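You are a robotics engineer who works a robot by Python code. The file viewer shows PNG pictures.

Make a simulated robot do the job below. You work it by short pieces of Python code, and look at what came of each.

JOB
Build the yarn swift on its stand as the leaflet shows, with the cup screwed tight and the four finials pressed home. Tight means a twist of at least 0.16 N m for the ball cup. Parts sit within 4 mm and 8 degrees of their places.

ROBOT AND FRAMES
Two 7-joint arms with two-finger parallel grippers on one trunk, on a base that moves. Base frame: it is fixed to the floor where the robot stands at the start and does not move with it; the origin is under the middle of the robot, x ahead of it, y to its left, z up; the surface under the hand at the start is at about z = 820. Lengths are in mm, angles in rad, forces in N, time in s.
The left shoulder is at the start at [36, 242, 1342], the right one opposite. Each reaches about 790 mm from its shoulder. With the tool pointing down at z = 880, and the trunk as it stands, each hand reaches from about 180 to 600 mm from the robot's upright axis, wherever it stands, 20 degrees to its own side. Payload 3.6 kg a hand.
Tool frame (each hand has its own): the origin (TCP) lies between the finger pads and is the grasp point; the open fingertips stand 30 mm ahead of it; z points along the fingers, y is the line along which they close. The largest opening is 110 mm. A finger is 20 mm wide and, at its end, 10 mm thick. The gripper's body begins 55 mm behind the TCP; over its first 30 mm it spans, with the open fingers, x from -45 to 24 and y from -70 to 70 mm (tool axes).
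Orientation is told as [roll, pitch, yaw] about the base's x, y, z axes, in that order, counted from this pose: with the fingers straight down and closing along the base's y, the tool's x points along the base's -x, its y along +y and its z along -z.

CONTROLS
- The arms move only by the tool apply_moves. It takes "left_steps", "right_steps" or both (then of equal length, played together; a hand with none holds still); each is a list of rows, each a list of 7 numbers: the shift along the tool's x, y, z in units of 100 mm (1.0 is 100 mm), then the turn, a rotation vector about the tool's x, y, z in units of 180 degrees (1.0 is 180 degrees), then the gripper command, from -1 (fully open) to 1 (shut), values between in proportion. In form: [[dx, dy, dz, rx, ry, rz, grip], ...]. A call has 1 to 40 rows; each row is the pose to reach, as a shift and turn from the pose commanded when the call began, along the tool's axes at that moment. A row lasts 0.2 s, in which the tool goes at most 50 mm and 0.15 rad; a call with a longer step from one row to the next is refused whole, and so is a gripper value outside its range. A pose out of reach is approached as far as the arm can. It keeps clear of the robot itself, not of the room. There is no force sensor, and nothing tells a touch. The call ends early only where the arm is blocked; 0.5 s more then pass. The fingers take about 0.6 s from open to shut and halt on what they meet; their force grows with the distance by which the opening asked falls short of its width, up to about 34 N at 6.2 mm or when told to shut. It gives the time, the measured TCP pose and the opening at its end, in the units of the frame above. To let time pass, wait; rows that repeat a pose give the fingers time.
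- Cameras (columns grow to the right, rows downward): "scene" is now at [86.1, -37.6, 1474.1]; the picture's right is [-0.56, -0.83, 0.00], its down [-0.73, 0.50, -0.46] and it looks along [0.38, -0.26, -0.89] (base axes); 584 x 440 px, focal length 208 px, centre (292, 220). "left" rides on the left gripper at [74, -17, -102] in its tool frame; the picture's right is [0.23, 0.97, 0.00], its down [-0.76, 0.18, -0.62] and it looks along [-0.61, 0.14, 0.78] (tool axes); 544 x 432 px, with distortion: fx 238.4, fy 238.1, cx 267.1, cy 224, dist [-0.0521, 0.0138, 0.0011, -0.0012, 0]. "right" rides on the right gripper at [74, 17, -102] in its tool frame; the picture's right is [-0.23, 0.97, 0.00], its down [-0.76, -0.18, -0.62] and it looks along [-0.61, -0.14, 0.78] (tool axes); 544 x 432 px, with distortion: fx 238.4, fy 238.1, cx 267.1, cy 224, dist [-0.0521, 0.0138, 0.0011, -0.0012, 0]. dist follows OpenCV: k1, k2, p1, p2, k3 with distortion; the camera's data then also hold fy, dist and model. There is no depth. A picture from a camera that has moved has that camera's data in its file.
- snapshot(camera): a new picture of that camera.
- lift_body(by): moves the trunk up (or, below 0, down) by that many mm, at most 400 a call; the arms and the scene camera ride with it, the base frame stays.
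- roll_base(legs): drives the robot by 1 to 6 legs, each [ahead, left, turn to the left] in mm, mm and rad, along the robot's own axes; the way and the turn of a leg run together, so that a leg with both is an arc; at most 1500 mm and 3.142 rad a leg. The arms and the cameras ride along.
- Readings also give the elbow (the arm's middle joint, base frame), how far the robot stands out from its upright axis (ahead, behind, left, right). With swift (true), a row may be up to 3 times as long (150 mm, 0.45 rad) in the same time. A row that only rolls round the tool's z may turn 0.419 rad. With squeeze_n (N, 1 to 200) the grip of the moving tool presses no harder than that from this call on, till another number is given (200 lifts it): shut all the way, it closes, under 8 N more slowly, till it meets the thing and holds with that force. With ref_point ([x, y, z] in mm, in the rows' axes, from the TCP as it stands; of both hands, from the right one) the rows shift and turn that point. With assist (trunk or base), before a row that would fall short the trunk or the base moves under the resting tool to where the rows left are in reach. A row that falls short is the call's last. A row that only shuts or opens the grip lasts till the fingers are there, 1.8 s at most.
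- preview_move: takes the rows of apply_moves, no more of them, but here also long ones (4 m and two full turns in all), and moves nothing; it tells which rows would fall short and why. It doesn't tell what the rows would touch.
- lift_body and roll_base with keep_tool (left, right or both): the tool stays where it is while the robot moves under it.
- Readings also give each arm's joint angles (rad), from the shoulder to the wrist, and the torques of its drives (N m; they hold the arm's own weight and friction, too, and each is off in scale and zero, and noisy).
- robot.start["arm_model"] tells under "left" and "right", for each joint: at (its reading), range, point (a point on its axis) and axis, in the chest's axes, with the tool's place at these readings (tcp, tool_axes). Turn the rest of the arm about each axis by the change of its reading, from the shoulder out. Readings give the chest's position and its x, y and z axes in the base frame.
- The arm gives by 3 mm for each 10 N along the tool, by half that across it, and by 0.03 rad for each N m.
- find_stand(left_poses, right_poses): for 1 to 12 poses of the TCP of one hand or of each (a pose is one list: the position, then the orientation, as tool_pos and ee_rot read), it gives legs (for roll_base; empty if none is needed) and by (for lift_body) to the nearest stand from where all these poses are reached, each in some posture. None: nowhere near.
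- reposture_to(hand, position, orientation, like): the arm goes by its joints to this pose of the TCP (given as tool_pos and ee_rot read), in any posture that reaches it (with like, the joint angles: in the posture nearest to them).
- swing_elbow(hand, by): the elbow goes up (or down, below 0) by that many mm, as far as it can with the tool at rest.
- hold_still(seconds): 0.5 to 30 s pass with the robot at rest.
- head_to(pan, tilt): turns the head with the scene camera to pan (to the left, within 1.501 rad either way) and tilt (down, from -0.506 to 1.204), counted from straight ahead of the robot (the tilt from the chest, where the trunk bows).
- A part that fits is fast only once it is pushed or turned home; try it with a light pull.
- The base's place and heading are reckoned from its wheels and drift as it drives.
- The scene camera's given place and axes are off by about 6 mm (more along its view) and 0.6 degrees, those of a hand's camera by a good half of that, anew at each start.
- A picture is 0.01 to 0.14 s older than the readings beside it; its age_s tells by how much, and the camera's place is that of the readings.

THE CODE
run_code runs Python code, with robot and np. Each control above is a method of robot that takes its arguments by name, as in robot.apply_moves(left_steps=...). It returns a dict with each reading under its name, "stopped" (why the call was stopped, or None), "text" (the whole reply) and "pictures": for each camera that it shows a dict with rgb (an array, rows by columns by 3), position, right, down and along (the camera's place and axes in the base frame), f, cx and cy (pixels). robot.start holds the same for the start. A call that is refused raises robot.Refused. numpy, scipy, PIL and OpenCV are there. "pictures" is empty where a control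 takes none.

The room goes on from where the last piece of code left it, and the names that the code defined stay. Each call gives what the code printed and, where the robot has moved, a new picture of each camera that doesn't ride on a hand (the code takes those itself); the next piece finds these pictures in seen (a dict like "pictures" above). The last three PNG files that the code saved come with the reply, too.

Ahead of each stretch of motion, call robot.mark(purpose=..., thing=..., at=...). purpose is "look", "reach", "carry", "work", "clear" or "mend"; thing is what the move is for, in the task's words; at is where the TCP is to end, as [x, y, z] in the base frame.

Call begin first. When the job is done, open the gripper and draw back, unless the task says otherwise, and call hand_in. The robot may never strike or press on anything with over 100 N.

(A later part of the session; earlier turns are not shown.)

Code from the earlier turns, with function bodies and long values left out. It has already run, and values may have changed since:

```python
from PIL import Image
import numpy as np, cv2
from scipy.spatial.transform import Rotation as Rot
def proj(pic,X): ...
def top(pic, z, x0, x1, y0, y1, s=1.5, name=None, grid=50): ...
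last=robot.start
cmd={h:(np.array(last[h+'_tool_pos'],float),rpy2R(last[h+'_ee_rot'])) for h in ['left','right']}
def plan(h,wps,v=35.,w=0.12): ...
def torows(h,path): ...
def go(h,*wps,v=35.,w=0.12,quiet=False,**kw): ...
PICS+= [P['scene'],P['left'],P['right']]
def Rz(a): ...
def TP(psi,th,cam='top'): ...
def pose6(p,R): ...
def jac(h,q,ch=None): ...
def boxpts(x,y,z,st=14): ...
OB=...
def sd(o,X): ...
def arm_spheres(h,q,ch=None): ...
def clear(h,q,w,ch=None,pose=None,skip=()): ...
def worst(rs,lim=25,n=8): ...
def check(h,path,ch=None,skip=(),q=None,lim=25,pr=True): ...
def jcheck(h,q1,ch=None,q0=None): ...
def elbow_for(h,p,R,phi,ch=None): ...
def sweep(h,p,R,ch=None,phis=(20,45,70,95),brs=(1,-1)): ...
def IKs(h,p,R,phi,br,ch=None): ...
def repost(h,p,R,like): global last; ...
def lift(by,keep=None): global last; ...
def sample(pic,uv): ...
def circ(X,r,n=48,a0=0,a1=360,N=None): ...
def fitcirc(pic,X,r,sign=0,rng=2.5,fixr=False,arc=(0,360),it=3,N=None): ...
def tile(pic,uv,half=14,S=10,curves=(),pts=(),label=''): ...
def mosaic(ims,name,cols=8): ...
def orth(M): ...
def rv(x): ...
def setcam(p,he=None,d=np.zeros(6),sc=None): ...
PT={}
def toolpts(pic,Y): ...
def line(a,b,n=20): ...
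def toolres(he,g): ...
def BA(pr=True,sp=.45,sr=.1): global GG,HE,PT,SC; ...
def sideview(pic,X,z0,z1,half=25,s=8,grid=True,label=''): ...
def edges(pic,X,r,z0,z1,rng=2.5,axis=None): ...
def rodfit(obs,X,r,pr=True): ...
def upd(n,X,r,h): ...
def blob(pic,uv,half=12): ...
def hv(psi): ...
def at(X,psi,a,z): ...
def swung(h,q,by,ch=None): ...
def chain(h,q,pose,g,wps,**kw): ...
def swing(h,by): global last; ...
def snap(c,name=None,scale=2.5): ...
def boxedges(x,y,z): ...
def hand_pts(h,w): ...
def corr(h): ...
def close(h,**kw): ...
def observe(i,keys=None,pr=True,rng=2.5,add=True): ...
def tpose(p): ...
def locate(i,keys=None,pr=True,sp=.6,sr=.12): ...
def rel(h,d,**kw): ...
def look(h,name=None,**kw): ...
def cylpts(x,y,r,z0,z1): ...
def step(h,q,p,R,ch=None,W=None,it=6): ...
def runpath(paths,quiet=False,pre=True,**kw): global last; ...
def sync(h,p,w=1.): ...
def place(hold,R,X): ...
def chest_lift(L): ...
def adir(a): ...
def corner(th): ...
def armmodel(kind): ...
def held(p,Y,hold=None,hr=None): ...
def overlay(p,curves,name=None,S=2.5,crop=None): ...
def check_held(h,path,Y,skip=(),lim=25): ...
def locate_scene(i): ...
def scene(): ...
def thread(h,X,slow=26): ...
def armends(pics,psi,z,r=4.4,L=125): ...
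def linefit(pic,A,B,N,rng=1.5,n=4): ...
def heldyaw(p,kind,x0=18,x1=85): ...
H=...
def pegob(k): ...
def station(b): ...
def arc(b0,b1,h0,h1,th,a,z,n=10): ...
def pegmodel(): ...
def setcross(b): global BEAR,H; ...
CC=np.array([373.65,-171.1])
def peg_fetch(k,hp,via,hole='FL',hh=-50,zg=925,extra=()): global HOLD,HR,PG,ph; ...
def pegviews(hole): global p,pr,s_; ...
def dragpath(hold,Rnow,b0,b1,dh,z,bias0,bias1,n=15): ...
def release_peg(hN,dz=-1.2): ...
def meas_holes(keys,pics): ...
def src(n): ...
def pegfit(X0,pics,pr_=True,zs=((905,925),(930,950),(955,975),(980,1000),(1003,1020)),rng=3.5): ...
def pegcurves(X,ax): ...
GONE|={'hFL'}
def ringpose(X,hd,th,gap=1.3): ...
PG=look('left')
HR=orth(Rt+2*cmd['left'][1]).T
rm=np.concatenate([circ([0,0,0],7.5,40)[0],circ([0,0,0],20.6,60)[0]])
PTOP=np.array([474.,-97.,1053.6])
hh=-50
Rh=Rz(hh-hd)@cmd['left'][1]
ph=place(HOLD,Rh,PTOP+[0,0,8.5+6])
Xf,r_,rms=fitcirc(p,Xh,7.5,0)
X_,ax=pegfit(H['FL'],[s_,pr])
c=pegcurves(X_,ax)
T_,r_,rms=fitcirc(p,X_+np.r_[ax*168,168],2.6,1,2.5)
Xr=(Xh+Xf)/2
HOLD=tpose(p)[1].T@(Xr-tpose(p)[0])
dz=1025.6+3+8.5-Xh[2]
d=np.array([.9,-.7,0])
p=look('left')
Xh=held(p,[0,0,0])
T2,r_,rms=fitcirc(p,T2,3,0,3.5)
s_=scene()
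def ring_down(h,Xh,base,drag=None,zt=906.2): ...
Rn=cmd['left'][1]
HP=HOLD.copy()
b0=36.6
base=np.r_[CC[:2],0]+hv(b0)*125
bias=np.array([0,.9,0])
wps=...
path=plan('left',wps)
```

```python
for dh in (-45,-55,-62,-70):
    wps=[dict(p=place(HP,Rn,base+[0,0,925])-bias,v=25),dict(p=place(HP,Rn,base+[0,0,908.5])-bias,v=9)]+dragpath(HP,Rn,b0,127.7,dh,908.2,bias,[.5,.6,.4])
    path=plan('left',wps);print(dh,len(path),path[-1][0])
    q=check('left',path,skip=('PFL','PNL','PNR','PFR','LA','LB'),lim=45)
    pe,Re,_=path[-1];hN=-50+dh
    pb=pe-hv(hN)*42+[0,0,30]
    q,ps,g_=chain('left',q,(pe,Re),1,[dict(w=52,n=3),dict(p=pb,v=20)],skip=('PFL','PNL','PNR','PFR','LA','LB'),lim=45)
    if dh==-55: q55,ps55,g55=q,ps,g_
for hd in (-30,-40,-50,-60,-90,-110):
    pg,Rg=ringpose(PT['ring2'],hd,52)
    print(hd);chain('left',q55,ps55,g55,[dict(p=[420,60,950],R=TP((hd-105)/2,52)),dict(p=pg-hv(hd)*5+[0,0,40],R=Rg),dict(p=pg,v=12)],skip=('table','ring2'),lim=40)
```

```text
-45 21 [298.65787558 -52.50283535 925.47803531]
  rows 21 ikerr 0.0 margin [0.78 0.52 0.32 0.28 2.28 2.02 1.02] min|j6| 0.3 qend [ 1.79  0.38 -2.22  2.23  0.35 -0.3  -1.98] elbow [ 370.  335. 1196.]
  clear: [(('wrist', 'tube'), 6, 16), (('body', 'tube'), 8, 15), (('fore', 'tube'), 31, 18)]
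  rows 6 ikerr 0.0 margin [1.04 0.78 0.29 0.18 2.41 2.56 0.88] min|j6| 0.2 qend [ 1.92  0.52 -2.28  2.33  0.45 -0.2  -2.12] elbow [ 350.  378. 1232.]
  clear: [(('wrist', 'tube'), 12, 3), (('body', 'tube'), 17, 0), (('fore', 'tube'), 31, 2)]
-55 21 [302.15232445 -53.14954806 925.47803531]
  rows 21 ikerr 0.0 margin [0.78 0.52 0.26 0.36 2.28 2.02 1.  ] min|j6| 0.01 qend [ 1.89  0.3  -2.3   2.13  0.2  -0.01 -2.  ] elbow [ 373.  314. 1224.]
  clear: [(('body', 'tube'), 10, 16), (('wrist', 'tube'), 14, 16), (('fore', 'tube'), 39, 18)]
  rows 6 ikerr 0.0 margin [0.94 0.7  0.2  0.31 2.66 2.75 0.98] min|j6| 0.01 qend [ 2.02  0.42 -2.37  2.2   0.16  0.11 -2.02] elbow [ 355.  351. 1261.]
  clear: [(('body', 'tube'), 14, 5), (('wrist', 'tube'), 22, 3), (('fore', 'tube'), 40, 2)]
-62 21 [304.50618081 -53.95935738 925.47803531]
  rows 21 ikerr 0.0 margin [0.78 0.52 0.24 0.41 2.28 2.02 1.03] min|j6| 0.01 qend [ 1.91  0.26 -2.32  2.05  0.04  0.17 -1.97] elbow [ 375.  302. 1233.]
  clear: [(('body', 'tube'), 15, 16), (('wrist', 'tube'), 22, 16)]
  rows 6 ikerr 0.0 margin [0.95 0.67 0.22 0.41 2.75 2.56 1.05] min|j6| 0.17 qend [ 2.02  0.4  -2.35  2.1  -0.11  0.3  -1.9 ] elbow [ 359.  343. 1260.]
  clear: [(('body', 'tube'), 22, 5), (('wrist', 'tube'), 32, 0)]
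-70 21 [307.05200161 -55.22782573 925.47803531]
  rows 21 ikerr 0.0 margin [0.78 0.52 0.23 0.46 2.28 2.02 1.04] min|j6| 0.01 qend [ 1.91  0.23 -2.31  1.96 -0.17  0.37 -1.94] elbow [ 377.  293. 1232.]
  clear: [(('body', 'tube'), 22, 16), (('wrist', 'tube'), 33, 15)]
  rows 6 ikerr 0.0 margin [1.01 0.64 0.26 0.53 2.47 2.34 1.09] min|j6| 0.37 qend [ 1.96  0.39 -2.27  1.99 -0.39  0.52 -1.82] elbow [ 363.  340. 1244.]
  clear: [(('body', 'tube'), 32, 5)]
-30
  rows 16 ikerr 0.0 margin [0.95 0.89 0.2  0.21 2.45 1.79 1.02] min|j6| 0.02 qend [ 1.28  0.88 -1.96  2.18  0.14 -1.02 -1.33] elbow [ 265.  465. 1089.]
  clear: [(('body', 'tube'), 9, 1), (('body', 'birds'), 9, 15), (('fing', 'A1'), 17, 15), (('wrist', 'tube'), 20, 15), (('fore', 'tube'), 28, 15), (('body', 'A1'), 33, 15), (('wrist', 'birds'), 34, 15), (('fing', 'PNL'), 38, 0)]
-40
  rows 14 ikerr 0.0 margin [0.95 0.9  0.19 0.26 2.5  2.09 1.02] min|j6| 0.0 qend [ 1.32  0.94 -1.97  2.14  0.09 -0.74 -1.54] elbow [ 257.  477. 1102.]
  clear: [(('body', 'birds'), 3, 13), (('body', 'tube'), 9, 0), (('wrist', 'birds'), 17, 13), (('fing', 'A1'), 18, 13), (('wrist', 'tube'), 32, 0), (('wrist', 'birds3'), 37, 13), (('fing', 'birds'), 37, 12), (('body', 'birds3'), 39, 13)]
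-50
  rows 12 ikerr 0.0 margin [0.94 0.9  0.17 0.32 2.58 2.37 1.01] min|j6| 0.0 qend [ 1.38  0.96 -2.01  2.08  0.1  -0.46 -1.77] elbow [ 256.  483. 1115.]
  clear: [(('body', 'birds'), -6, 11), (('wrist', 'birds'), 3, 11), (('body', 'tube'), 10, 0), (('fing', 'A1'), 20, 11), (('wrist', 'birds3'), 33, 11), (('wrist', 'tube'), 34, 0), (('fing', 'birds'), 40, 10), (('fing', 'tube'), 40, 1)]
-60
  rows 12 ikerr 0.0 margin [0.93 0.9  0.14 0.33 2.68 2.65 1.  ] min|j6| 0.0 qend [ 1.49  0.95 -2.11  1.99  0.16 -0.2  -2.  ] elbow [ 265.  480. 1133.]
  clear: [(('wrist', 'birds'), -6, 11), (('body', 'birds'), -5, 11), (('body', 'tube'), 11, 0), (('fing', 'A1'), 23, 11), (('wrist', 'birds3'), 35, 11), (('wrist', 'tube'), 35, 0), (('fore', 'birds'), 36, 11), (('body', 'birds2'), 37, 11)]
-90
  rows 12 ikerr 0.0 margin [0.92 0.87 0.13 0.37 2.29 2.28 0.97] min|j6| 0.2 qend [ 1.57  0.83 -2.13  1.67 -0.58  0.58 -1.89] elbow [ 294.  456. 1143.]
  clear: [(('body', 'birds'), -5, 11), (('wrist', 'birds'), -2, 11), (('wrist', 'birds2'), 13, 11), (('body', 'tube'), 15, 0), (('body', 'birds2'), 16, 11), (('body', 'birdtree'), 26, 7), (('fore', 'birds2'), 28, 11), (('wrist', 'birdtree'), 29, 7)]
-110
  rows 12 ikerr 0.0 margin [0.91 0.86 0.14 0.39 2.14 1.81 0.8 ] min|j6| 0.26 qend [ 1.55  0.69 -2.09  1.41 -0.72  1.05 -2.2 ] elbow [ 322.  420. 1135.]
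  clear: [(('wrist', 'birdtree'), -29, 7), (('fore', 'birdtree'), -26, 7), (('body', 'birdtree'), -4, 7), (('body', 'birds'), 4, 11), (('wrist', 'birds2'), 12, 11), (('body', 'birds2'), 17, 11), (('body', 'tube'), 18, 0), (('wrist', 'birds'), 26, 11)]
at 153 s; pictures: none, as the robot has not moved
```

```python
def ring_drag(b0,b1,bias0,bias1=(.5,.6,.4),dh=-40):
    Rn=cmd['left'][1];HP=HOLD.copy();base=np.r_[CC[:2],0]+hv(b0)*125;end=np.r_[CC[:2],0]+hv(b1)*125
    dp=dragpath(HP,Rn,b0,b1,dh,943,bias0,bias1)
    dp[0]['p']=dp[0]['p']+[0,0,6];dp[-2]['p']=dp[-2]['p']-[0,0,2];dp[-1]['p']=dp[-1]['p']-[0,0,7]
    Re=dp[-1]['R'];Rl=Rot.from_rotvec(hv(-50+dh+90)*np.radians(1.5)).as_matrix()@Re
    return [dict(p=place(HP,Rn,base+[0,0,962])-bias0,v=22)]+dp+[dict(p=place(HP,Rl,end+[0,0,914])-bias1,R=Rl,v=12),dict(p=place(HP,Rl,end+[0,0,906.8])-bias1,v=4)]
wps=ring_drag(36.6,127.7,np.array([0,.9,0]),np.array([.5,.6,.4]))
path=plan('left',wps);print(len(path),path[-1][0],path[-1][1][:,2],np.degrees(np.arccos(-path[-1][1][2,2])))
q=check('left',path,skip=('PFL','PNL','PNR','PFR','LA','LB'),lim=45)
rs=min(min(v for k,v in clear('left',None,39,None,(a,b),('PFL','PNL','PNR','PFR','LA','LB')).items()) for a,b,_ in path);print(rs)
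assert rs>12
robot.mark(purpose='work',thing='red ring and lower cross',at=list(map(float,path[-1][0])))
go('left',*wps)
p=look('left');s_=scene();pr=look('right');Xh=held(p,[0,0,0]);print(Xh,fitcirc(p,Xh,20.5,0))
mosaic([tile(p,proj(p,Xh),60,6,[held(p,rm)]),tile(s_,proj(s_,Xh),90,4,[held(p,rm)])],'m.png',2)
```

```text
22 [296.8817019  -52.87995884 924.60564281] [-0.         -0.77162458 -0.63607822] 50.49999999999999
  rows 22 ikerr 0.0 margin [0.77 0.52 0.32 0.18 2.27 2.08 1.05] min|j6| 0.44 qend [ 1.74  0.39 -2.17  2.27  0.45 -0.46 -1.95] elbow [ 368.  338. 1183.]
  clear: [(('wrist', 'tube'), 14, 21), (('body', 'tube'), 21, 21), (('fore', 'tube'), 34, 21)]
21.275224524683747
left pos [296.9 -51.  924.6] rpy [ 0.2 50.4 90.1] w 39.0 err [ 0.   1.9 -0. ] [ 0.08  0.15 -0.11] q [ 1.94  0.24 -2.37  2.27 -0.09 -0.44 -1.28] elb [377.1, 297.0, 1241.0]
t 157.8 stopped None chest [51.0, 0.0, 1193.7]
pic 124
located 124 0 d [0. 0. 0.] [0. 0. 0.] vs cmd [ 0.02  1.88 -0.01] rms None
pic 125
scene 125 7 [-0.1 -0.6  0. ]
pic 126
located 126 5 d [-0.93 -1.33  0.45] [-0.07 -0.01 -0.08] vs cmd [ 0.77 -0.63 -0.45] rms 0.1
[296.64356733 -70.89137612 906.36724192] (array([297.2299532 , -69.69295568, 906.36724192]), 21.071029771510027, 0.5447894820826253)
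at 158 s; pictures: scene, m.png
```

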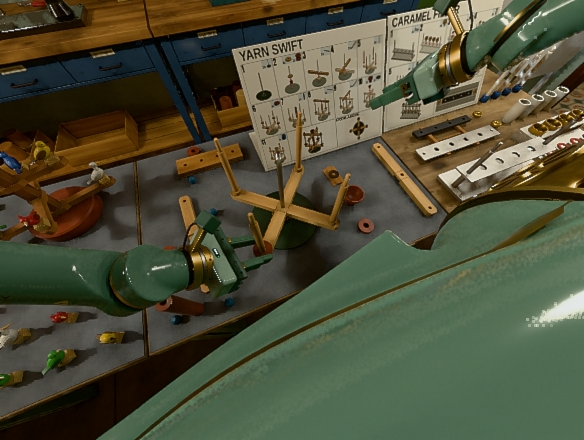

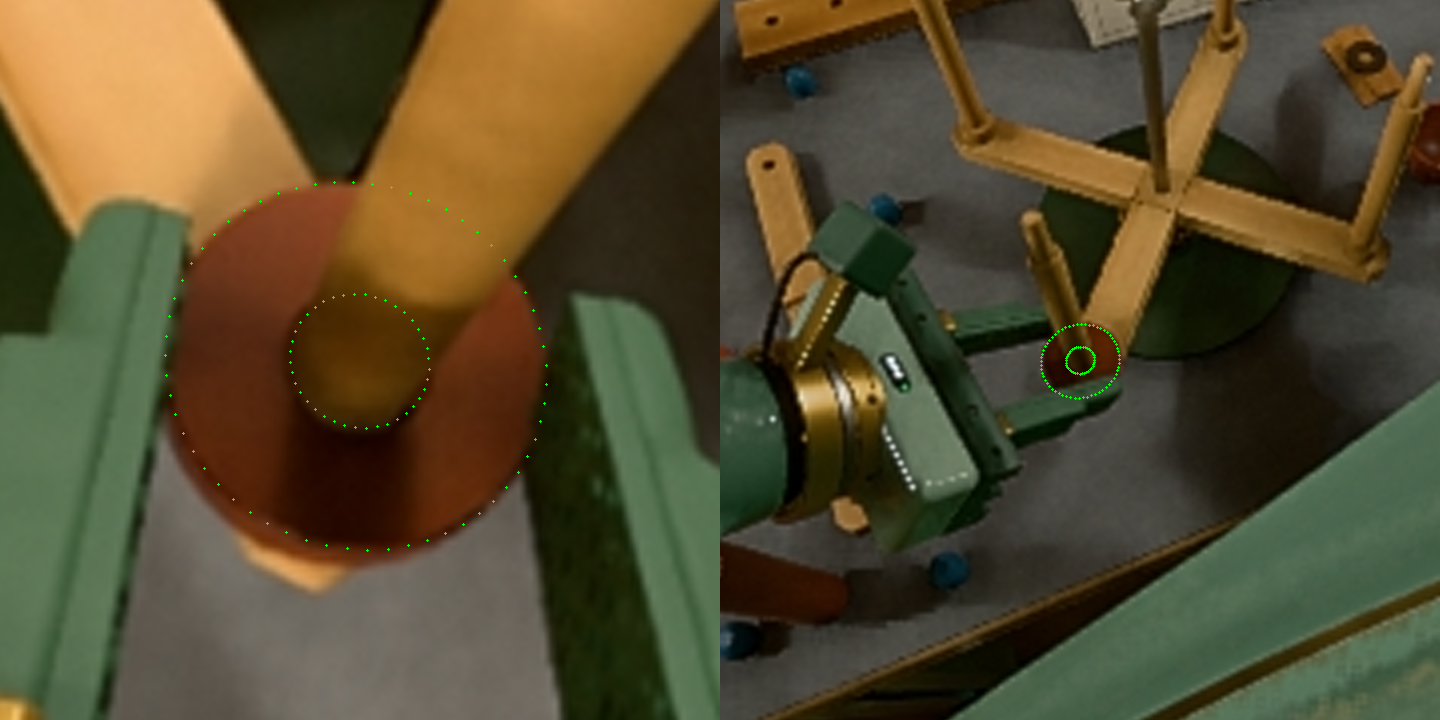

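```python
res=[]
for hd in (-20,-24,-28,-32,-36):
    for th in (46,48,50):
        pg,Rg=ringpose(PT['ring2'],hd,th)
        q=np.array([1.28,0.88,-1.96,2.18,0.14,-1.02,-1.33])
        for _ in range(3): q,e,a=step('left',q,pg,Rg)
        c_=clear('left',q,50,None,(pg,Rg),('table','ring2'));k=sorted(c_,key=c_.get)[:4]
        print(hd,th,np.round(q,2),[(a,round(c_[a])) for a in k])
im=top(PICS[108],850,200,560,60,340,2.5)
im2=top(PICS[119],850,200,560,60,340,2.5)
Image.fromarray(np.concatenate([im,im2],1)).save('t.png')
```

```text
-20 46 [ 1.28  0.79 -1.9   2.2   0.44 -1.3  -1.23] [(('wrist', 'tube'), -4), (('fore', 'tube'), 2), (('body', 'tube'), 13), (('fing', 'A1'), 18)]
-20 48 [ 1.25  0.8  -1.89  2.2   0.37 -1.3  -1.22] [(('wrist', 'tube'), -5), (('fore', 'tube'), 1), (('body', 'tube'), 12), (('fing', 'A1'), 18)]
-20 50 [ 1.22  0.81 -1.89  2.2   0.31 -1.3  -1.2 ] [(('wrist', 'tube'), -5), (('fore', 'tube'), 0), (('body', 'tube'), 10), (('fing', 'A1'), 18)]
-24 46 [ 1.32  0.82 -1.93  2.19  0.4  -1.2  -1.3 ] [(('wrist', 'tube'), 6), (('fore', 'tube'), 12), (('body', 'tube'), 15), (('fing', 'A1'), 17)]
-24 48 [ 1.29  0.83 -1.93  2.2   0.34 -1.2  -1.28] [(('wrist', 'tube'), 5), (('fore', 'tube'), 11), (('body', 'tube'), 12), (('fing', 'A1'), 18)]
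-24 50 [ 1.26  0.84 -1.92  2.2   0.27 -1.19 -1.26] [(('wrist', 'tube'), 5), (('body', 'tube'), 10), (('fore', 'tube'), 11), (('fing', 'A1'), 18)]
-28 46 [ 1.35  0.84 -1.97  2.19  0.37 -1.09 -1.37] [(('body', 'birds'), 14), (('body', 'tube'), 15), (('wrist', 'tube'), 15), (('fing', 'A1'), 17)]
-28 48 [ 1.32  0.85 -1.96  2.19  0.3  -1.09 -1.35] [(('body', 'birds'), 12), (('body', 'tube'), 13), (('wrist', 'tube'), 15), (('fing', 'A1'), 17)]
-28 50 [ 1.29  0.86 -1.95  2.19  0.23 -1.08 -1.33] [(('body', 'tube'), 11), (('body', 'birds'), 12), (('wrist', 'tube'), 15), (('fing', 'A1'), 18)]
-32 46 [ 1.39  0.86 -2.    2.18  0.35 -0.99 -1.44] [(('body', 'birds'), 11), (('fing', 'A1'), 17), (('body', 'tube'), 18), (('wrist', 'tube'), 25)]
-32 48 [ 1.36  0.87 -2.    2.18  0.27 -0.98 -1.42] [(('body', 'birds'), 9), (('body', 'tube'), 17), (('fing', 'A1'), 17), (('wrist', 'tube'), 24)]
-32 50 [ 1.33  0.88 -1.99  2.18  0.2  -0.97 -1.39] [(('body', 'birds'), 7), (('body', 'tube'), 16), (('fing', 'A1'), 18), (('wrist', 'tube'), 24)]
-36 46 [ 1.43  0.87 -2.04  2.16  0.33 -0.88 -1.51] [(('body', 'birds'), 10), (('fing', 'A1'), 17), (('body', 'tube'), 24), (('wrist', 'birds'), 31)]
-36 48 [ 1.4   0.88 -2.03  2.16  0.25 -0.87 -1.48] [(('body', 'birds'), 7), (('fing', 'A1'), 18), (('body', 'tube'), 23), (('wrist', 'birds'), 29)]
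-36 50 [ 1.37  0.9  -2.02  2.16  0.17 -0.86 -1.45] [(('body', 'birds'), 5), (('fing', 'A1'), 18), (('body', 'tube'), 23), (('wrist', 'birds'), 26)]
at 158 s; pictures: t.png
```

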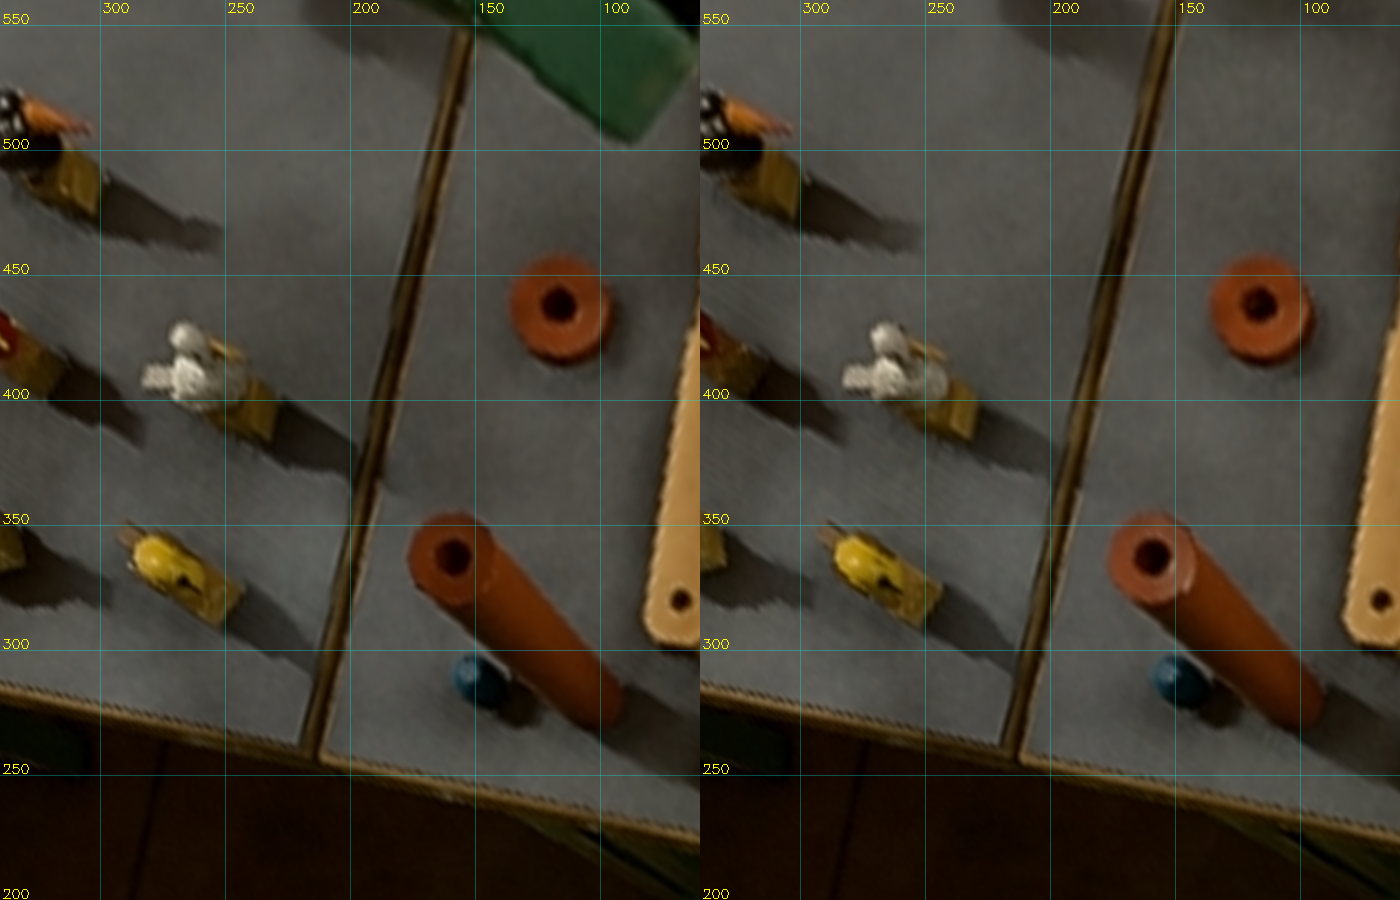

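```python
TH=47;hd=-30
pg,Rg=ringpose(PT['ring2'],hd,TH)
pb=cmd['left'][0]-hv(-90)*40+[4,0,40]
w1=[dict(w=52,n=3),dict(p=pb,v=20)]
w2=[dict(p=[375,35,985],R=TP(-75,49)),dict(p=[445,110,945],R=TP(-42,47)),dict(p=pg+[8,0,50],R=Rg),dict(p=pg+[0,0,12],v=16,w=54)]
path=plan('left',w1+w2);check('left',path,lim=35,skip=('table',))
print(robot.preview_move(left_steps=torows('left',path))['text'][:200])
```

```text
rows 19 ikerr 0.0 margin [0.8  0.65 0.16 0.12 2.29 1.81 1.4 ] min|j6| 0.29 qend [ 1.47  0.84 -2.08  2.21  0.34 -1.05 -1.32] elbow [ 288.  457. 1122.]
  clear: [(('fing', 'PNL'), 0, 0), (('fing', 'ring2'), 7, 18), (('fing', 'LA'), 12, 0), (('wrist', 'tube'), 14, 0), (('body', 'tube'), 15, 18), (('body', 'birds'), 17, 18), (('fing', 'A1'), 18, 18), (('cam', 'PNL'), 20, 0)]
every row is in reach
at 158 s; pictures: scene
```

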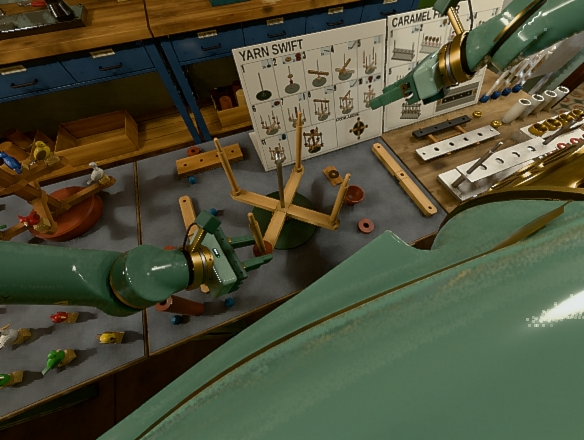

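```python
robot.mark(purpose='clear',thing='red ring',at=list(map(float,pb)))
go('left',*w1)
pa=look('left')
robot.mark(purpose='reach',thing='red ring',at=list(map(float,pg)))
go('left',*w2)
p=look('left');pt,Rt=tpose(p);print(pt-cmd['left'][0])
Xr,r_,rms=fitcirc(p,PT['ring2'],7.6,1);print(Xr,r_,rms,fitcirc(p,PT['ring2'],20.7,0))
print('ring in hand frame (along,left)',np.round([(Xr-pt)@hv(hd),(Xr-pt)@hv(hd+90)],2),corner(TH))
s_=scene();pr=look('right')
XN,axN=pegfit(H['NL'],[pa,s_],zs=((915,930),(930,950),(955,975),(980,1000),(1003,1020)))
X_,ax=pegfit(H['FL'],[pa,s_,pr,p])
rr=lambda X:np.concatenate([circ(X+[0,0,20.5],20.6)[0],circ(X+[0,0,12],20.6)[0]])
mosaic([tile(pa,proj(pa,XN+[0,0,20]),45,6,[rr(XN)]),tile(s_,proj(s_,XN+[0,0,20]),22.5,12,[rr(XN)]),tile(p,(272,216),216,1.25,[])],'m.png',3)
```

```text
left pos [300.3 -12.3 965.6] rpy [ 0.3 50.4 90.1] w 51.9 err [-0.6  0.6  1. ] [ 0.08  0.22 -0.2 ] q [ 2.09  0.39 -2.4   2.4  -0.13 -0.33 -1.3 ] elb [352.3, 344.1, 1280.9]
t 160.0 stopped None chest [51.1, -0.2, 1193.7]
pic 127
located 127 0 d [0. 0. 0.] [0. 0. 0.] vs cmd [-0.58  0.58  0.99] rms None
left pos [439.5 130.9 862.3] rpy [  0.   46.9 149.8] w 54.0 err [ 0.8 -0.4  1.4] [ 0.07  0.11 -0.17] q [ 1.58  0.8  -2.21  2.22  0.31 -1.04 -1.22] elb [300.6, 449.4, 1138.7]
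t 163.4 stopped None chest [51.1, -0.8, 1193.0]
pic 128
located 128 3 d [-0.41  1.38 -0.21] [ 0.01 -0.03  0.  ] vs cmd [0.42 0.95 1.22] rms 0.09
[0.42188215 0.94575127 1.21979157]
[451.84954258 123.66197623 828.18223382] 7.481208621534027 0.14394649091078973 (array([451.64517233, 124.07367122, 828.18223382]), 20.998669199024032, 0.2115317179480154)
ring in hand frame (along,left) [15.35 -1.09] (15.12062744795013, 27.773487818066656)
pic 129
scene 129 10 [-0.3  0.   0.4]
pic 130
located 130 5 d [-0.9  -1.34  0.43] [-0.08 -0.01 -0.08] vs cmd [ 0.8  -0.54 -0.47] rms 0.09
peg [297.66 -71.08 885.6 ] lean deg [-0.09 -0.03] r 125.61 b 127.23 hw [6.6 6.9 6.9 6.8 6.9 7.1 7.4 7.2 7.3 7.3]
peg [475.07 -99.4  885.6 ] lean deg [-0.49  1.06] r 124.21 b 35.26 hw [6.7 7.1 6.1 6.  7.2 7.3 7.4 7.  6.9]
at 163 s; pictures: scene, m.png
```

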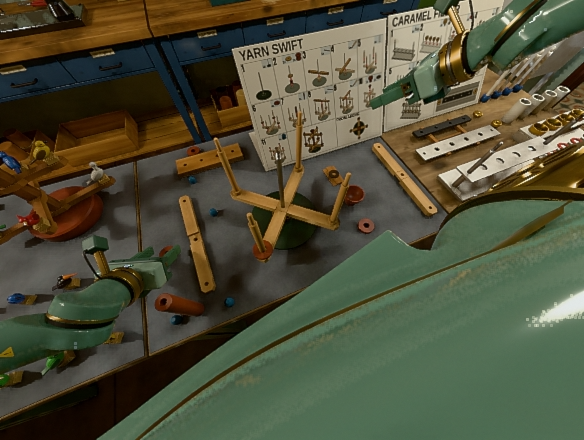

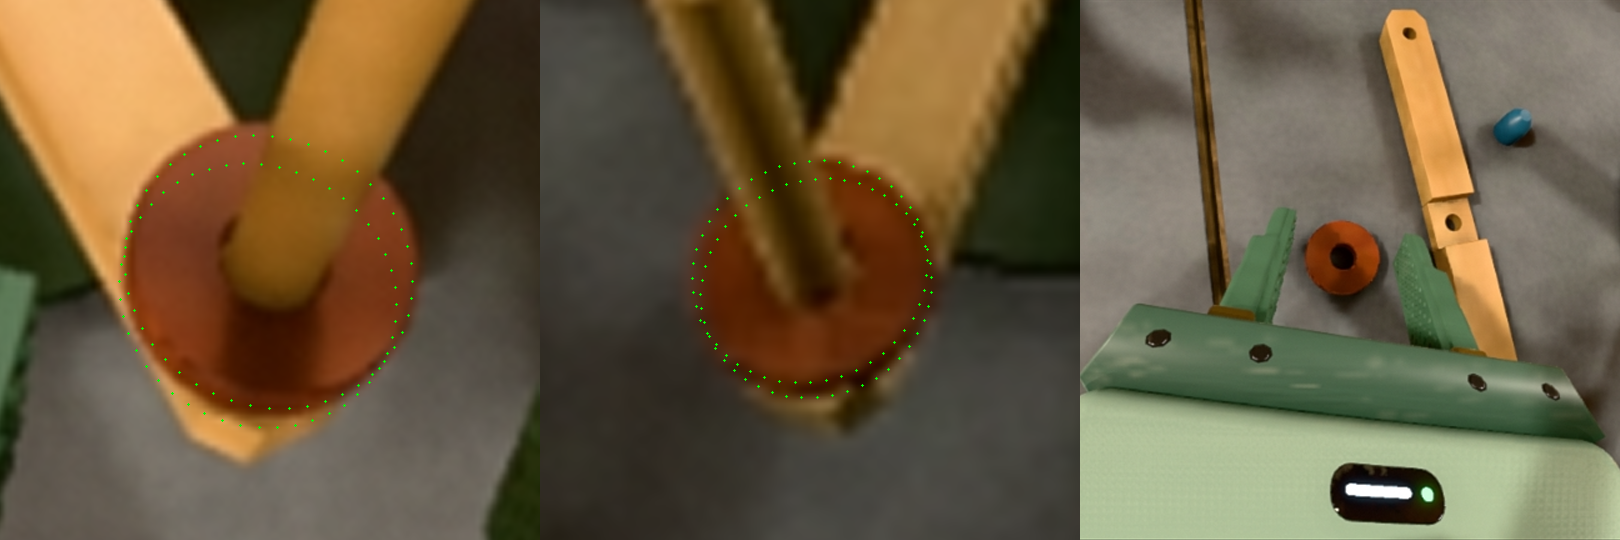

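```python
def ring_close(k,h,pg2):
    global PG,HOLD,HR
    go(h,dict(p=pg2,v=6),quiet=True);close(h)
    GONE.add(k);OB.pop(k,None)
    PG=look(h);pt,Rt=tpose(PG)
    Xa,r_,rms=fitcirc(PG,PT[k],7.7,1,3.5);Xb,r2,rms2=fitcirc(PG,Xa,20.6,0);print(np.round(Xa,2),r_,rms,np.round(Xb,2),r2,rms2)
    HOLD=Rt.T@((Xa+Xb)/2-pt);HR=orth(Rt+2*cmd[h][1]).T;print('HOLD',HOLD)
    assert 37.5<last[h+'_opening' if h+'_opening' in last else [k_ for k_ in last if h in k_ and 'open' in k_][0]]<41.5
def ringview(h,c,T0):
    global p,s_,Xh,T2
    p=look(h);s_=scene();Xh=held(p,[0,0,0]);Xb,r2,rms2=fitcirc(p,Xh,20.6,0);T2,r_,rms=fitcirc(p,T0,3,0,3.5)
    print('ring',np.round(Xh,2),'fit',np.round(Xb,2),round(r2,2),round(rms2,2),'top',np.round(T2,2),round(r_,2),round(rms,2))
    mosaic([tile(p,proj(p,Xh),45,8,[held(p,rm),c,circ(T2,3)[0]]),tile(s_,proj(s_,Xh),36,10,[held(p,rm),c])],'m.png',2)
pg2=pg+hv(hd)*.2+hv(hd+90)*-.8+[0,0,-.6]
ring_close('ring2','left',pg2)
PTOP=X_+np.r_[ax*168,168];print(PTOP)
setcross(35.8);GONE|={'hFL','hNL','hNR','hFR'};pegob('FL')
hh=-50;Rh=Rz(hh-hd)@cmd['left'][1];ph=place(HOLD,Rh,PTOP+[0,0,8.5+6])-[0,.9,0]
wps=[dict(p=pg2+[3,0,22],v=12),dict(p=pg2+[10,-15,100]),dict(p=[462,-5,1070],R=Rz(-15)@cmd['left'][1]),dict(p=ph+[0,20,12],R=Rh,v=30),dict(p=ph,v=10)]
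path=plan('left',wps);check('left',path,lim=25,skip=('table',));check_held('left',path,np.r_[circ([0,0,0],21)[0],circ([0,0,-9],21)[0]]@HR.T+HOLD,lim=25)
robot.mark(purpose='carry',thing='red ring',at=list(map(float,place(HOLD,Rh,[474,-96.6,906.3]))))
go('left',*wps)
c=pegcurves(X_,ax);ringview('left',c,PTOP)
```

```text
left pos [438.1 131.6 848.8] rpy [  0.1  46.9 149.9] w 40.4 err [-0.3  1.1  0.5] [-0.    0.15 -0.14] q [ 1.54  0.79 -2.2   2.19  0.27 -1.03 -1.21] elb [300.5, 447.4, 1134.5]
t 165.7 stopped None chest [51.1, -0.8, 1193.0]
pic 131
located 131 2 d [ 0.56  0.41 -0.38] [ 0.03 -0.    0.01] vs cmd [0.22 1.47 0.14] rms 0.04
[452.11 124.12 828.18] 7.516420756012271 0.2351539459581481 [451.99 124.45 828.18] 20.900014442480227 0.24783121071705805
HOLD [-4.19373762 -0.05449545 25.11788532]
Traceback (most recent call last):
  File "code106", line 15, in <module>
    ring_close('ring2','left',pg2)
    ~~~~~~~~~~^^^^^^^^^^^^^^^^^^^^
  File "code106", line 8, in ring_close
    assert 37.5<last[h+'_opening' if h+'_opening' in last else [k_ for k_ in last if h in k_ and 'open' in k_][0]]<41.5
                                                               ~~~~~~~~~~~~~~~~~~~~~~~~~~~~~~~~~~~~~~~~~~~~~~~^^^
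IndexError: list index out of range
at 166 s; pictures: scene
```

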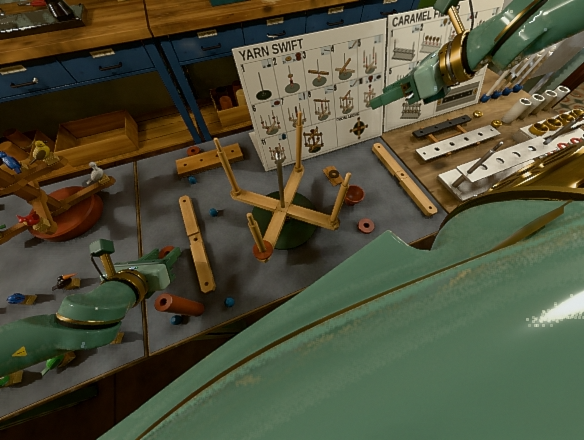

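```python
print([k for k in last if k!='pictures'])
p=look('left');Xh=held(p,[0,0,0]);print(fitcirc(p,Xh,7.6,1),fitcirc(p,Xh,20.7,0))
mosaic([tile(PG,proj(PG,Xh),55,7,[held(PG,rm)]),tile(p,proj(p,Xh),55,7,[held(p,rm)])],'m.png',2)
```

```text
['stopped', 'text', 'clock', 'left_tool_pos', 'left_ee_rot', 'left_grip_width', 'left_joint angles', 'left_joint torques', 'left_elbow', 'right_tool_pos', 'right_ee_rot', 'right_grip_width', 'right_joint angles', 'right_joint torques', 'right_elbow', "left joints allow a turn about the tool's z of", 'trunk travel left (down, up)', 'robot x, y, heading', 'stands out', 'chest position', 'chest axes', 'head pan, tilt']
pic 132
located 132 2 d [ 0.59  0.4  -0.37] [ 0.03 -0.    0.01] vs cmd [0.24 1.46 0.16] rms 0.04
(array([452.10286935, 124.09437593, 828.19294357]), 7.523283304995672, 0.2609104754981655) (array([451.99547629, 124.46611762, 828.19294357]), 20.880570365788437, 0.25428442934702405)
at 166 s; pictures: m.png
```

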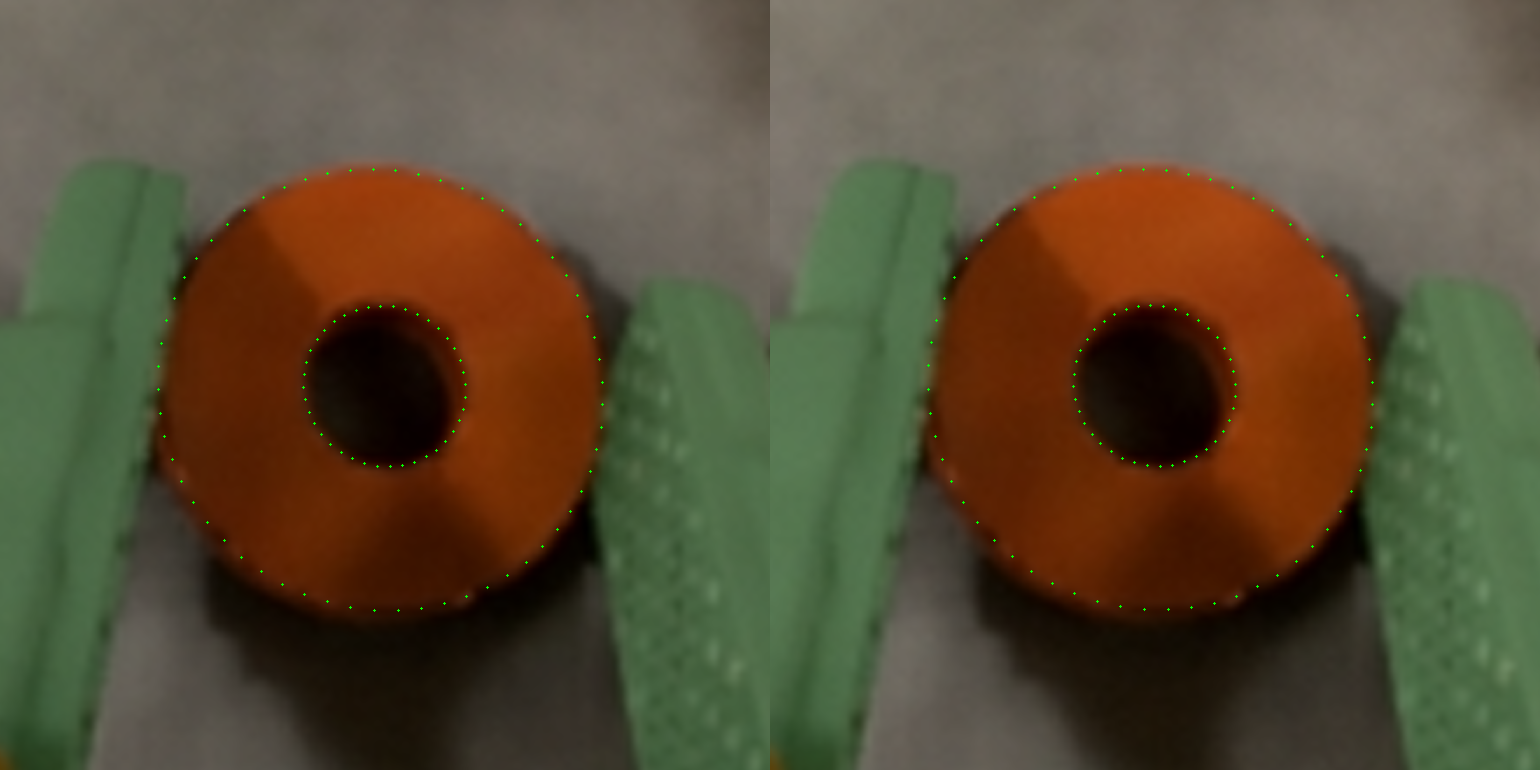

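```python
def ring_close(k,h,pg2):
    global PG,HOLD,HR
    go(h,dict(p=pg2,v=6),quiet=True);close(h)
    GONE.add(k);OB.pop(k,None)
    PG=look(h);pt,Rt=tpose(PG)
    Xa,r_,rms=fitcirc(PG,PT[k],7.7,1,3.5);Xb,r2,rms2=fitcirc(PG,Xa,20.6,0);print(np.round(Xa,2),r_,rms,np.round(Xb,2),r2,rms2)
    HOLD=Rt.T@((Xa+Xb)/2-pt);HR=orth(Rt+2*cmd[h][1]).T;print('HOLD',HOLD)
    mosaic([tile(PG,proj(PG,Xa),55,7,[held(PG,rm)])],'g.png',1)
    assert 37.5<last[h+'_grip_width']<41.5
PTOP=X_+np.r_[ax*168,168];print(PTOP)
setcross(35.8);GONE|={'hFL','hNL','hNR','hFR'};pegob('FL')
hh=-50;Rh=Rz(hh-hd)@cmd['left'][1];ph=place(HOLD,Rh,PTOP+[0,0,8.5+6])-[0,.9,0]
wps=[dict(p=pg2+[3,0,22],v=12),dict(p=pg2+[10,-15,100]),dict(p=[462,-5,1070],R=Rz(-15)@cmd['left'][1]),dict(p=ph+[0,20,12],R=Rh,v=30),dict(p=ph,v=10)]
path=plan('left',wps);check('left',path,lim=25,skip=('table',));check_held('left',path,np.r_[circ([0,0,0],21)[0],circ([0,0,-9],21)[0]]@HR.T+HOLD,lim=25)
robot.mark(purpose='carry',thing='red ring',at=list(map(float,place(HOLD,Rh,[474,-96.6,906.3]))))
go('left',*wps)
c=pegcurves(X_,ax);ringview('left',c,PTOP)
```

```text
[ 473.647514    -96.29289655 1053.6       ]
  rows 16 ikerr 0.0 margin [0.84 0.68 0.41 0.17 1.53 1.73 1.24] min|j6| 0.89 qend [ 2.09  0.28 -1.86  1.99  1.29 -0.9  -1.72] elbow [ 360.  299. 1296.]
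  clear: [(('fing', 'PFL'), 6, 15), (('body', 'tube'), 16, 0), (('body', 'birds'), 17, 0), (('wrist', 'tube'), 20, 0)]
  clear: [(('held', 'PFL'), 10, 14), (('held', 'table'), 10, 0)]
left pos [ 463.1  -85.7 1087. ] rpy [ -0.5  47.  129.7] w 40.4 err [-0.5 -0.4 -1.3] [ 0.21 -0.23  0.05] q [ 2.19  0.24 -1.96  1.99  1.26 -0.79 -1.66] elb [351.5, 289.3, 1323.3]
t 169.3 stopped None chest [51.3, -1.2, 1193.0]
pic 133
located 133 6 d [0.31 0.68 0.57] [ 0.01  0.07 -0.05] vs cmd [-0.23  0.32 -0.72] rms 0.08
pic 134
scene 134 10 [-0.3 -0.3  0.1]
ring [ 473.47  -96.79 1067.36] fit [ 473.3   -96.58 1067.36] 20.99 0.21 top [ 474.15  -97.11 1053.6 ] 3.81 0.19
at 169 s; pictures: scene, m.png
```

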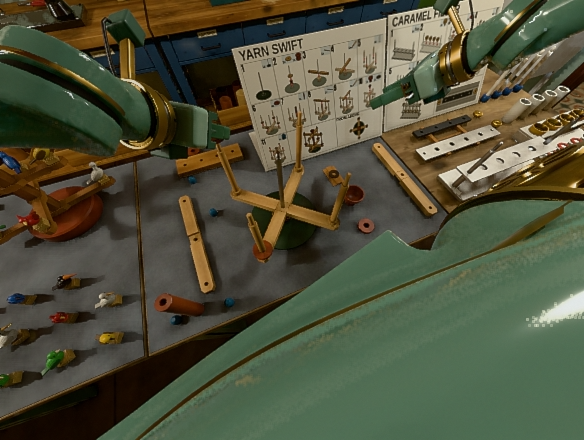

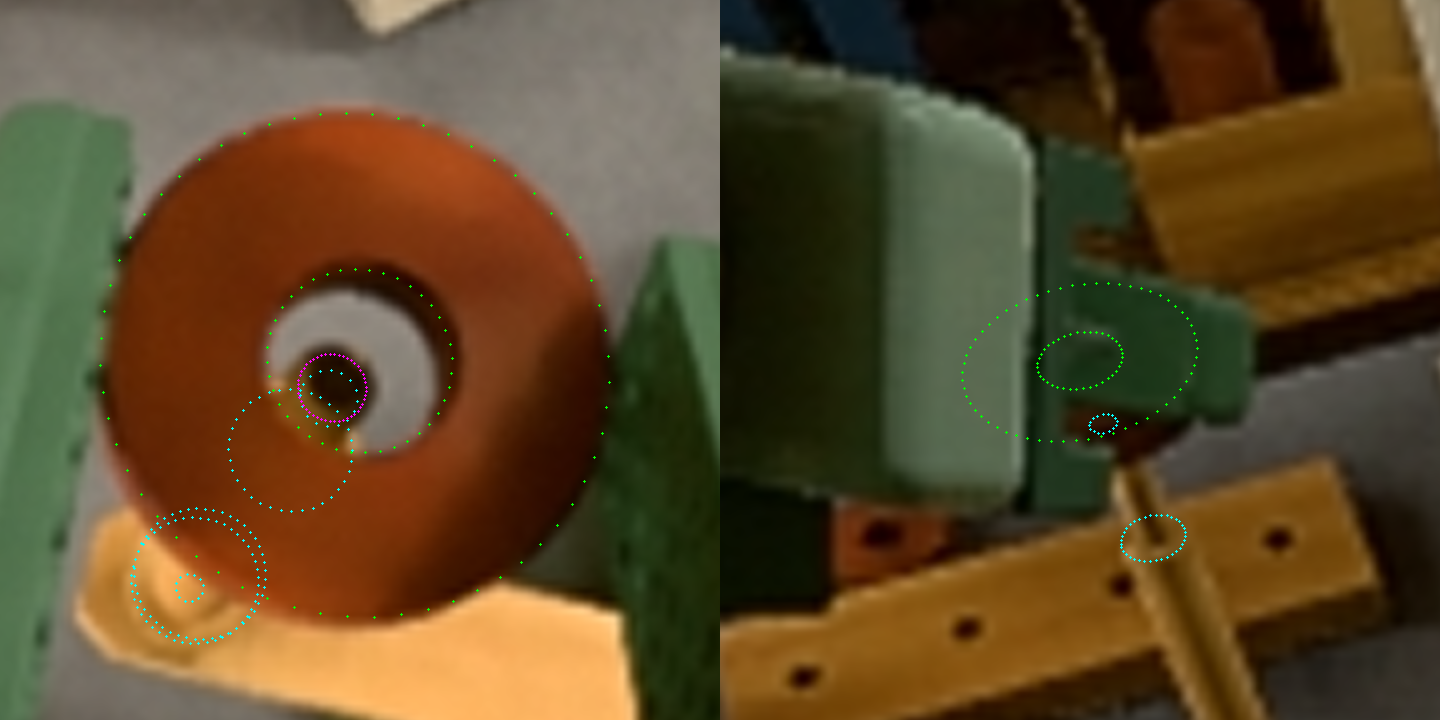

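```python
d=np.r_[(T2-Xh)[:2],0]
dz=1025.6+3+8.5-Xh[2]
go('left',rel('left',d+[0,0,dz],v=10));ringview('left',c,T2)
```

```text
left pos [ 464.4  -85.5 1057.9] rpy [ -0.4  46.9 129.6] w 40.4 err [ 0.1  0.2 -0.1] [ 0.28 -0.13 -0.1 ] q [ 2.11  0.23 -1.98  2.    1.14 -0.82 -1.6 ] elb [357.8, 289.2, 1301.5]
t 170.3 stopped None chest [51.3, -1.0, 1193.0]
pic 135
located 135 6 d [0.08 0.07 0.14] [-0.06  0.01  0.12] vs cmd [0.17 0.24 0.01] rms 0.06
pic 136
scene 136 9 [-0.5 -0.3  0.2]
ring [ 474.54  -97.19 1037.82] fit [ 474.42  -97.01 1037.82] 20.92 0.18 top [ 474.91  -98.31 1053.6 ] 3.06 0.19
at 170 s; pictures: scene, m.png
```

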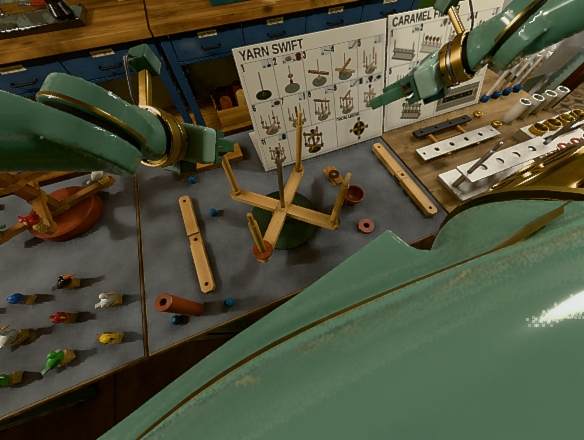

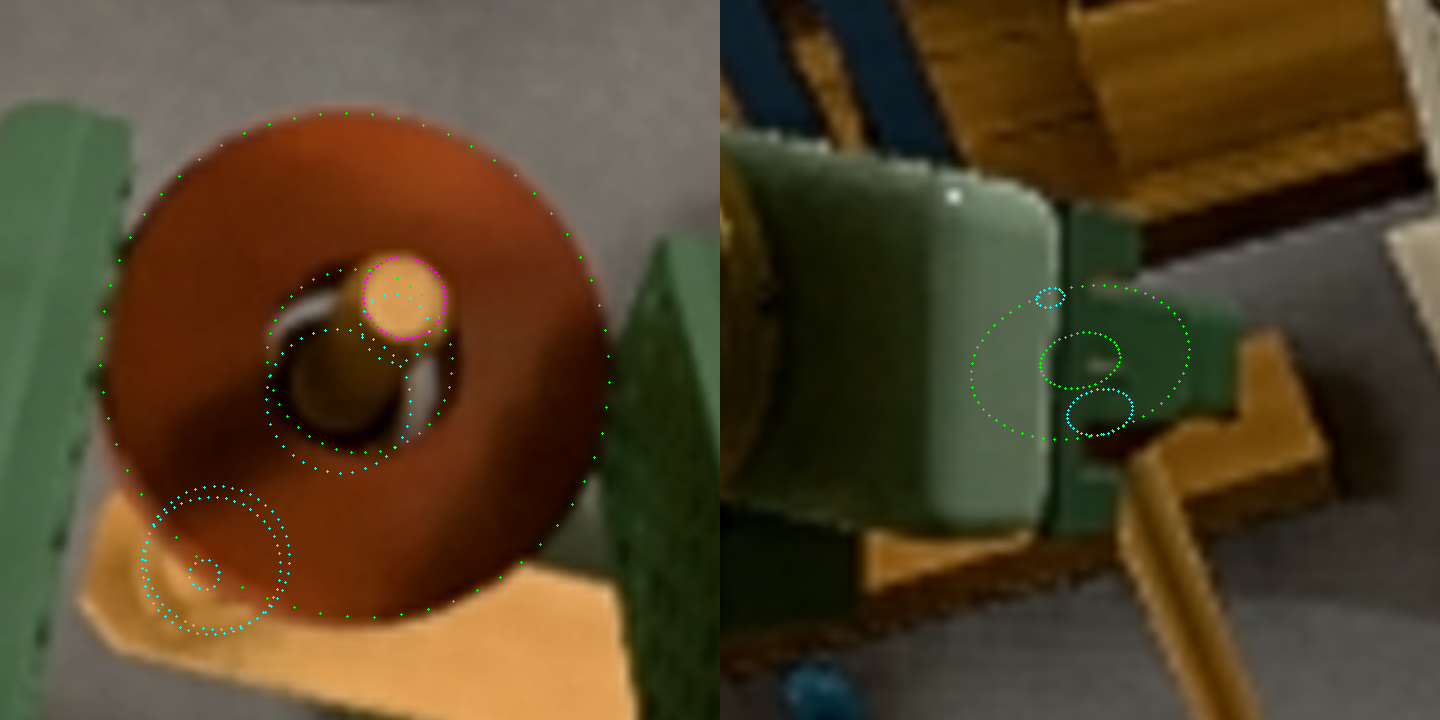

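```python
go('left',rel('left',[.2,-.6,-16],v=4));ringview('left',c,T2)
def ring_drag(b0,b1,bias0,bias1=(.5,.6,.4),dh=-40,dt=0):
    Rn=cmd['left'][1];HP=HOLD.copy();base=np.r_[CC[:2],0]+hv(b0)*125;end=np.r_[CC[:2],0]+hv(b1)*125
    dp=dragpath(HP,Rn,b0,b1,dh,943,bias0,bias1)
    dp[0]['p']=dp[0]['p']+[0,0,6];dp[-2]['p']=dp[-2]['p']-[0,0,2];dp[-1]['p']=dp[-1]['p']-[0,0,7]
    Re=dp[-1]['R'];Rl=Rot.from_rotvec(hv(-50+dh+90)*np.radians(dt)).as_matrix()@Re
    return [dict(p=place(HP,Rn,base+[0,0,962])-bias0,v=22)]+dp+[dict(p=place(HP,Rl,end+[0,0,914])-bias1,R=Rl,v=12),dict(p=place(HP,Rl,end+[0,0,906.6])-bias1,v=4)]
wps=ring_drag(35.7,128.2,np.array([.2,.5,0]),np.array([.3,1.2,.2]),dt=-1)
path=plan('left',wps);print(len(path),path[-1][0],np.degrees(np.arccos(-path[-1][1][2,2])))
q=check('left',path,skip=('PFL','PNL','PNR','PFR','LA','LB'),lim=45)
print({k:round(v) for k,v in clear('left',None,40,None,path[-1][:2]).items() if k[1]=='PNL'})
```

```text
left pos [ 465.4  -85.2 1042. ] rpy [ -0.3  46.9 129.8] w 40.4 err [ 0.9  1.1 -0. ] [ 0.23 -0.07 -0.02] q [ 2.07  0.23 -1.98  1.99  1.09 -0.83 -1.58] elb [366.6, 284.8, 1288.9]
t 171.7 stopped None chest [51.2, -0.9, 1193.0]
pic 137
located 137 6 d [-0.21  0.01 -0.31] [-0.02  0.03  0.03] vs cmd [ 0.67  1.07 -0.35] rms 0.06
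pic 138
scene 138 9 [-0.4 -0.4  0.1]
ring [ 475.21  -96.96 1021.46] fit [ 475.09  -96.89 1021.46] 20.87 0.14 top [ 475.09  -98.12 1053.6 ] 2.96 0.14
22 [295.99445513 -58.20782005 926.32370025] 48.0
  rows 22 ikerr 0.0 margin [0.96 0.62 0.44 0.19 1.84 2.01 0.9 ] min|j6| 0.52 qend [ 1.72  0.38 -2.11  2.27  0.66 -0.53 -2.11] elbow [ 369.  334. 1176.]
  clear: [(('wrist', 'tube'), 25, 21), (('body', 'tube'), 32, 21), (('fore', 'tube'), 43, 21)]
{('fing', 'PNL'): 11, ('body', 'PNL'): 31, ('cam', 'PNL'): 11}
at 172 s; pictures: scene, m.png
```

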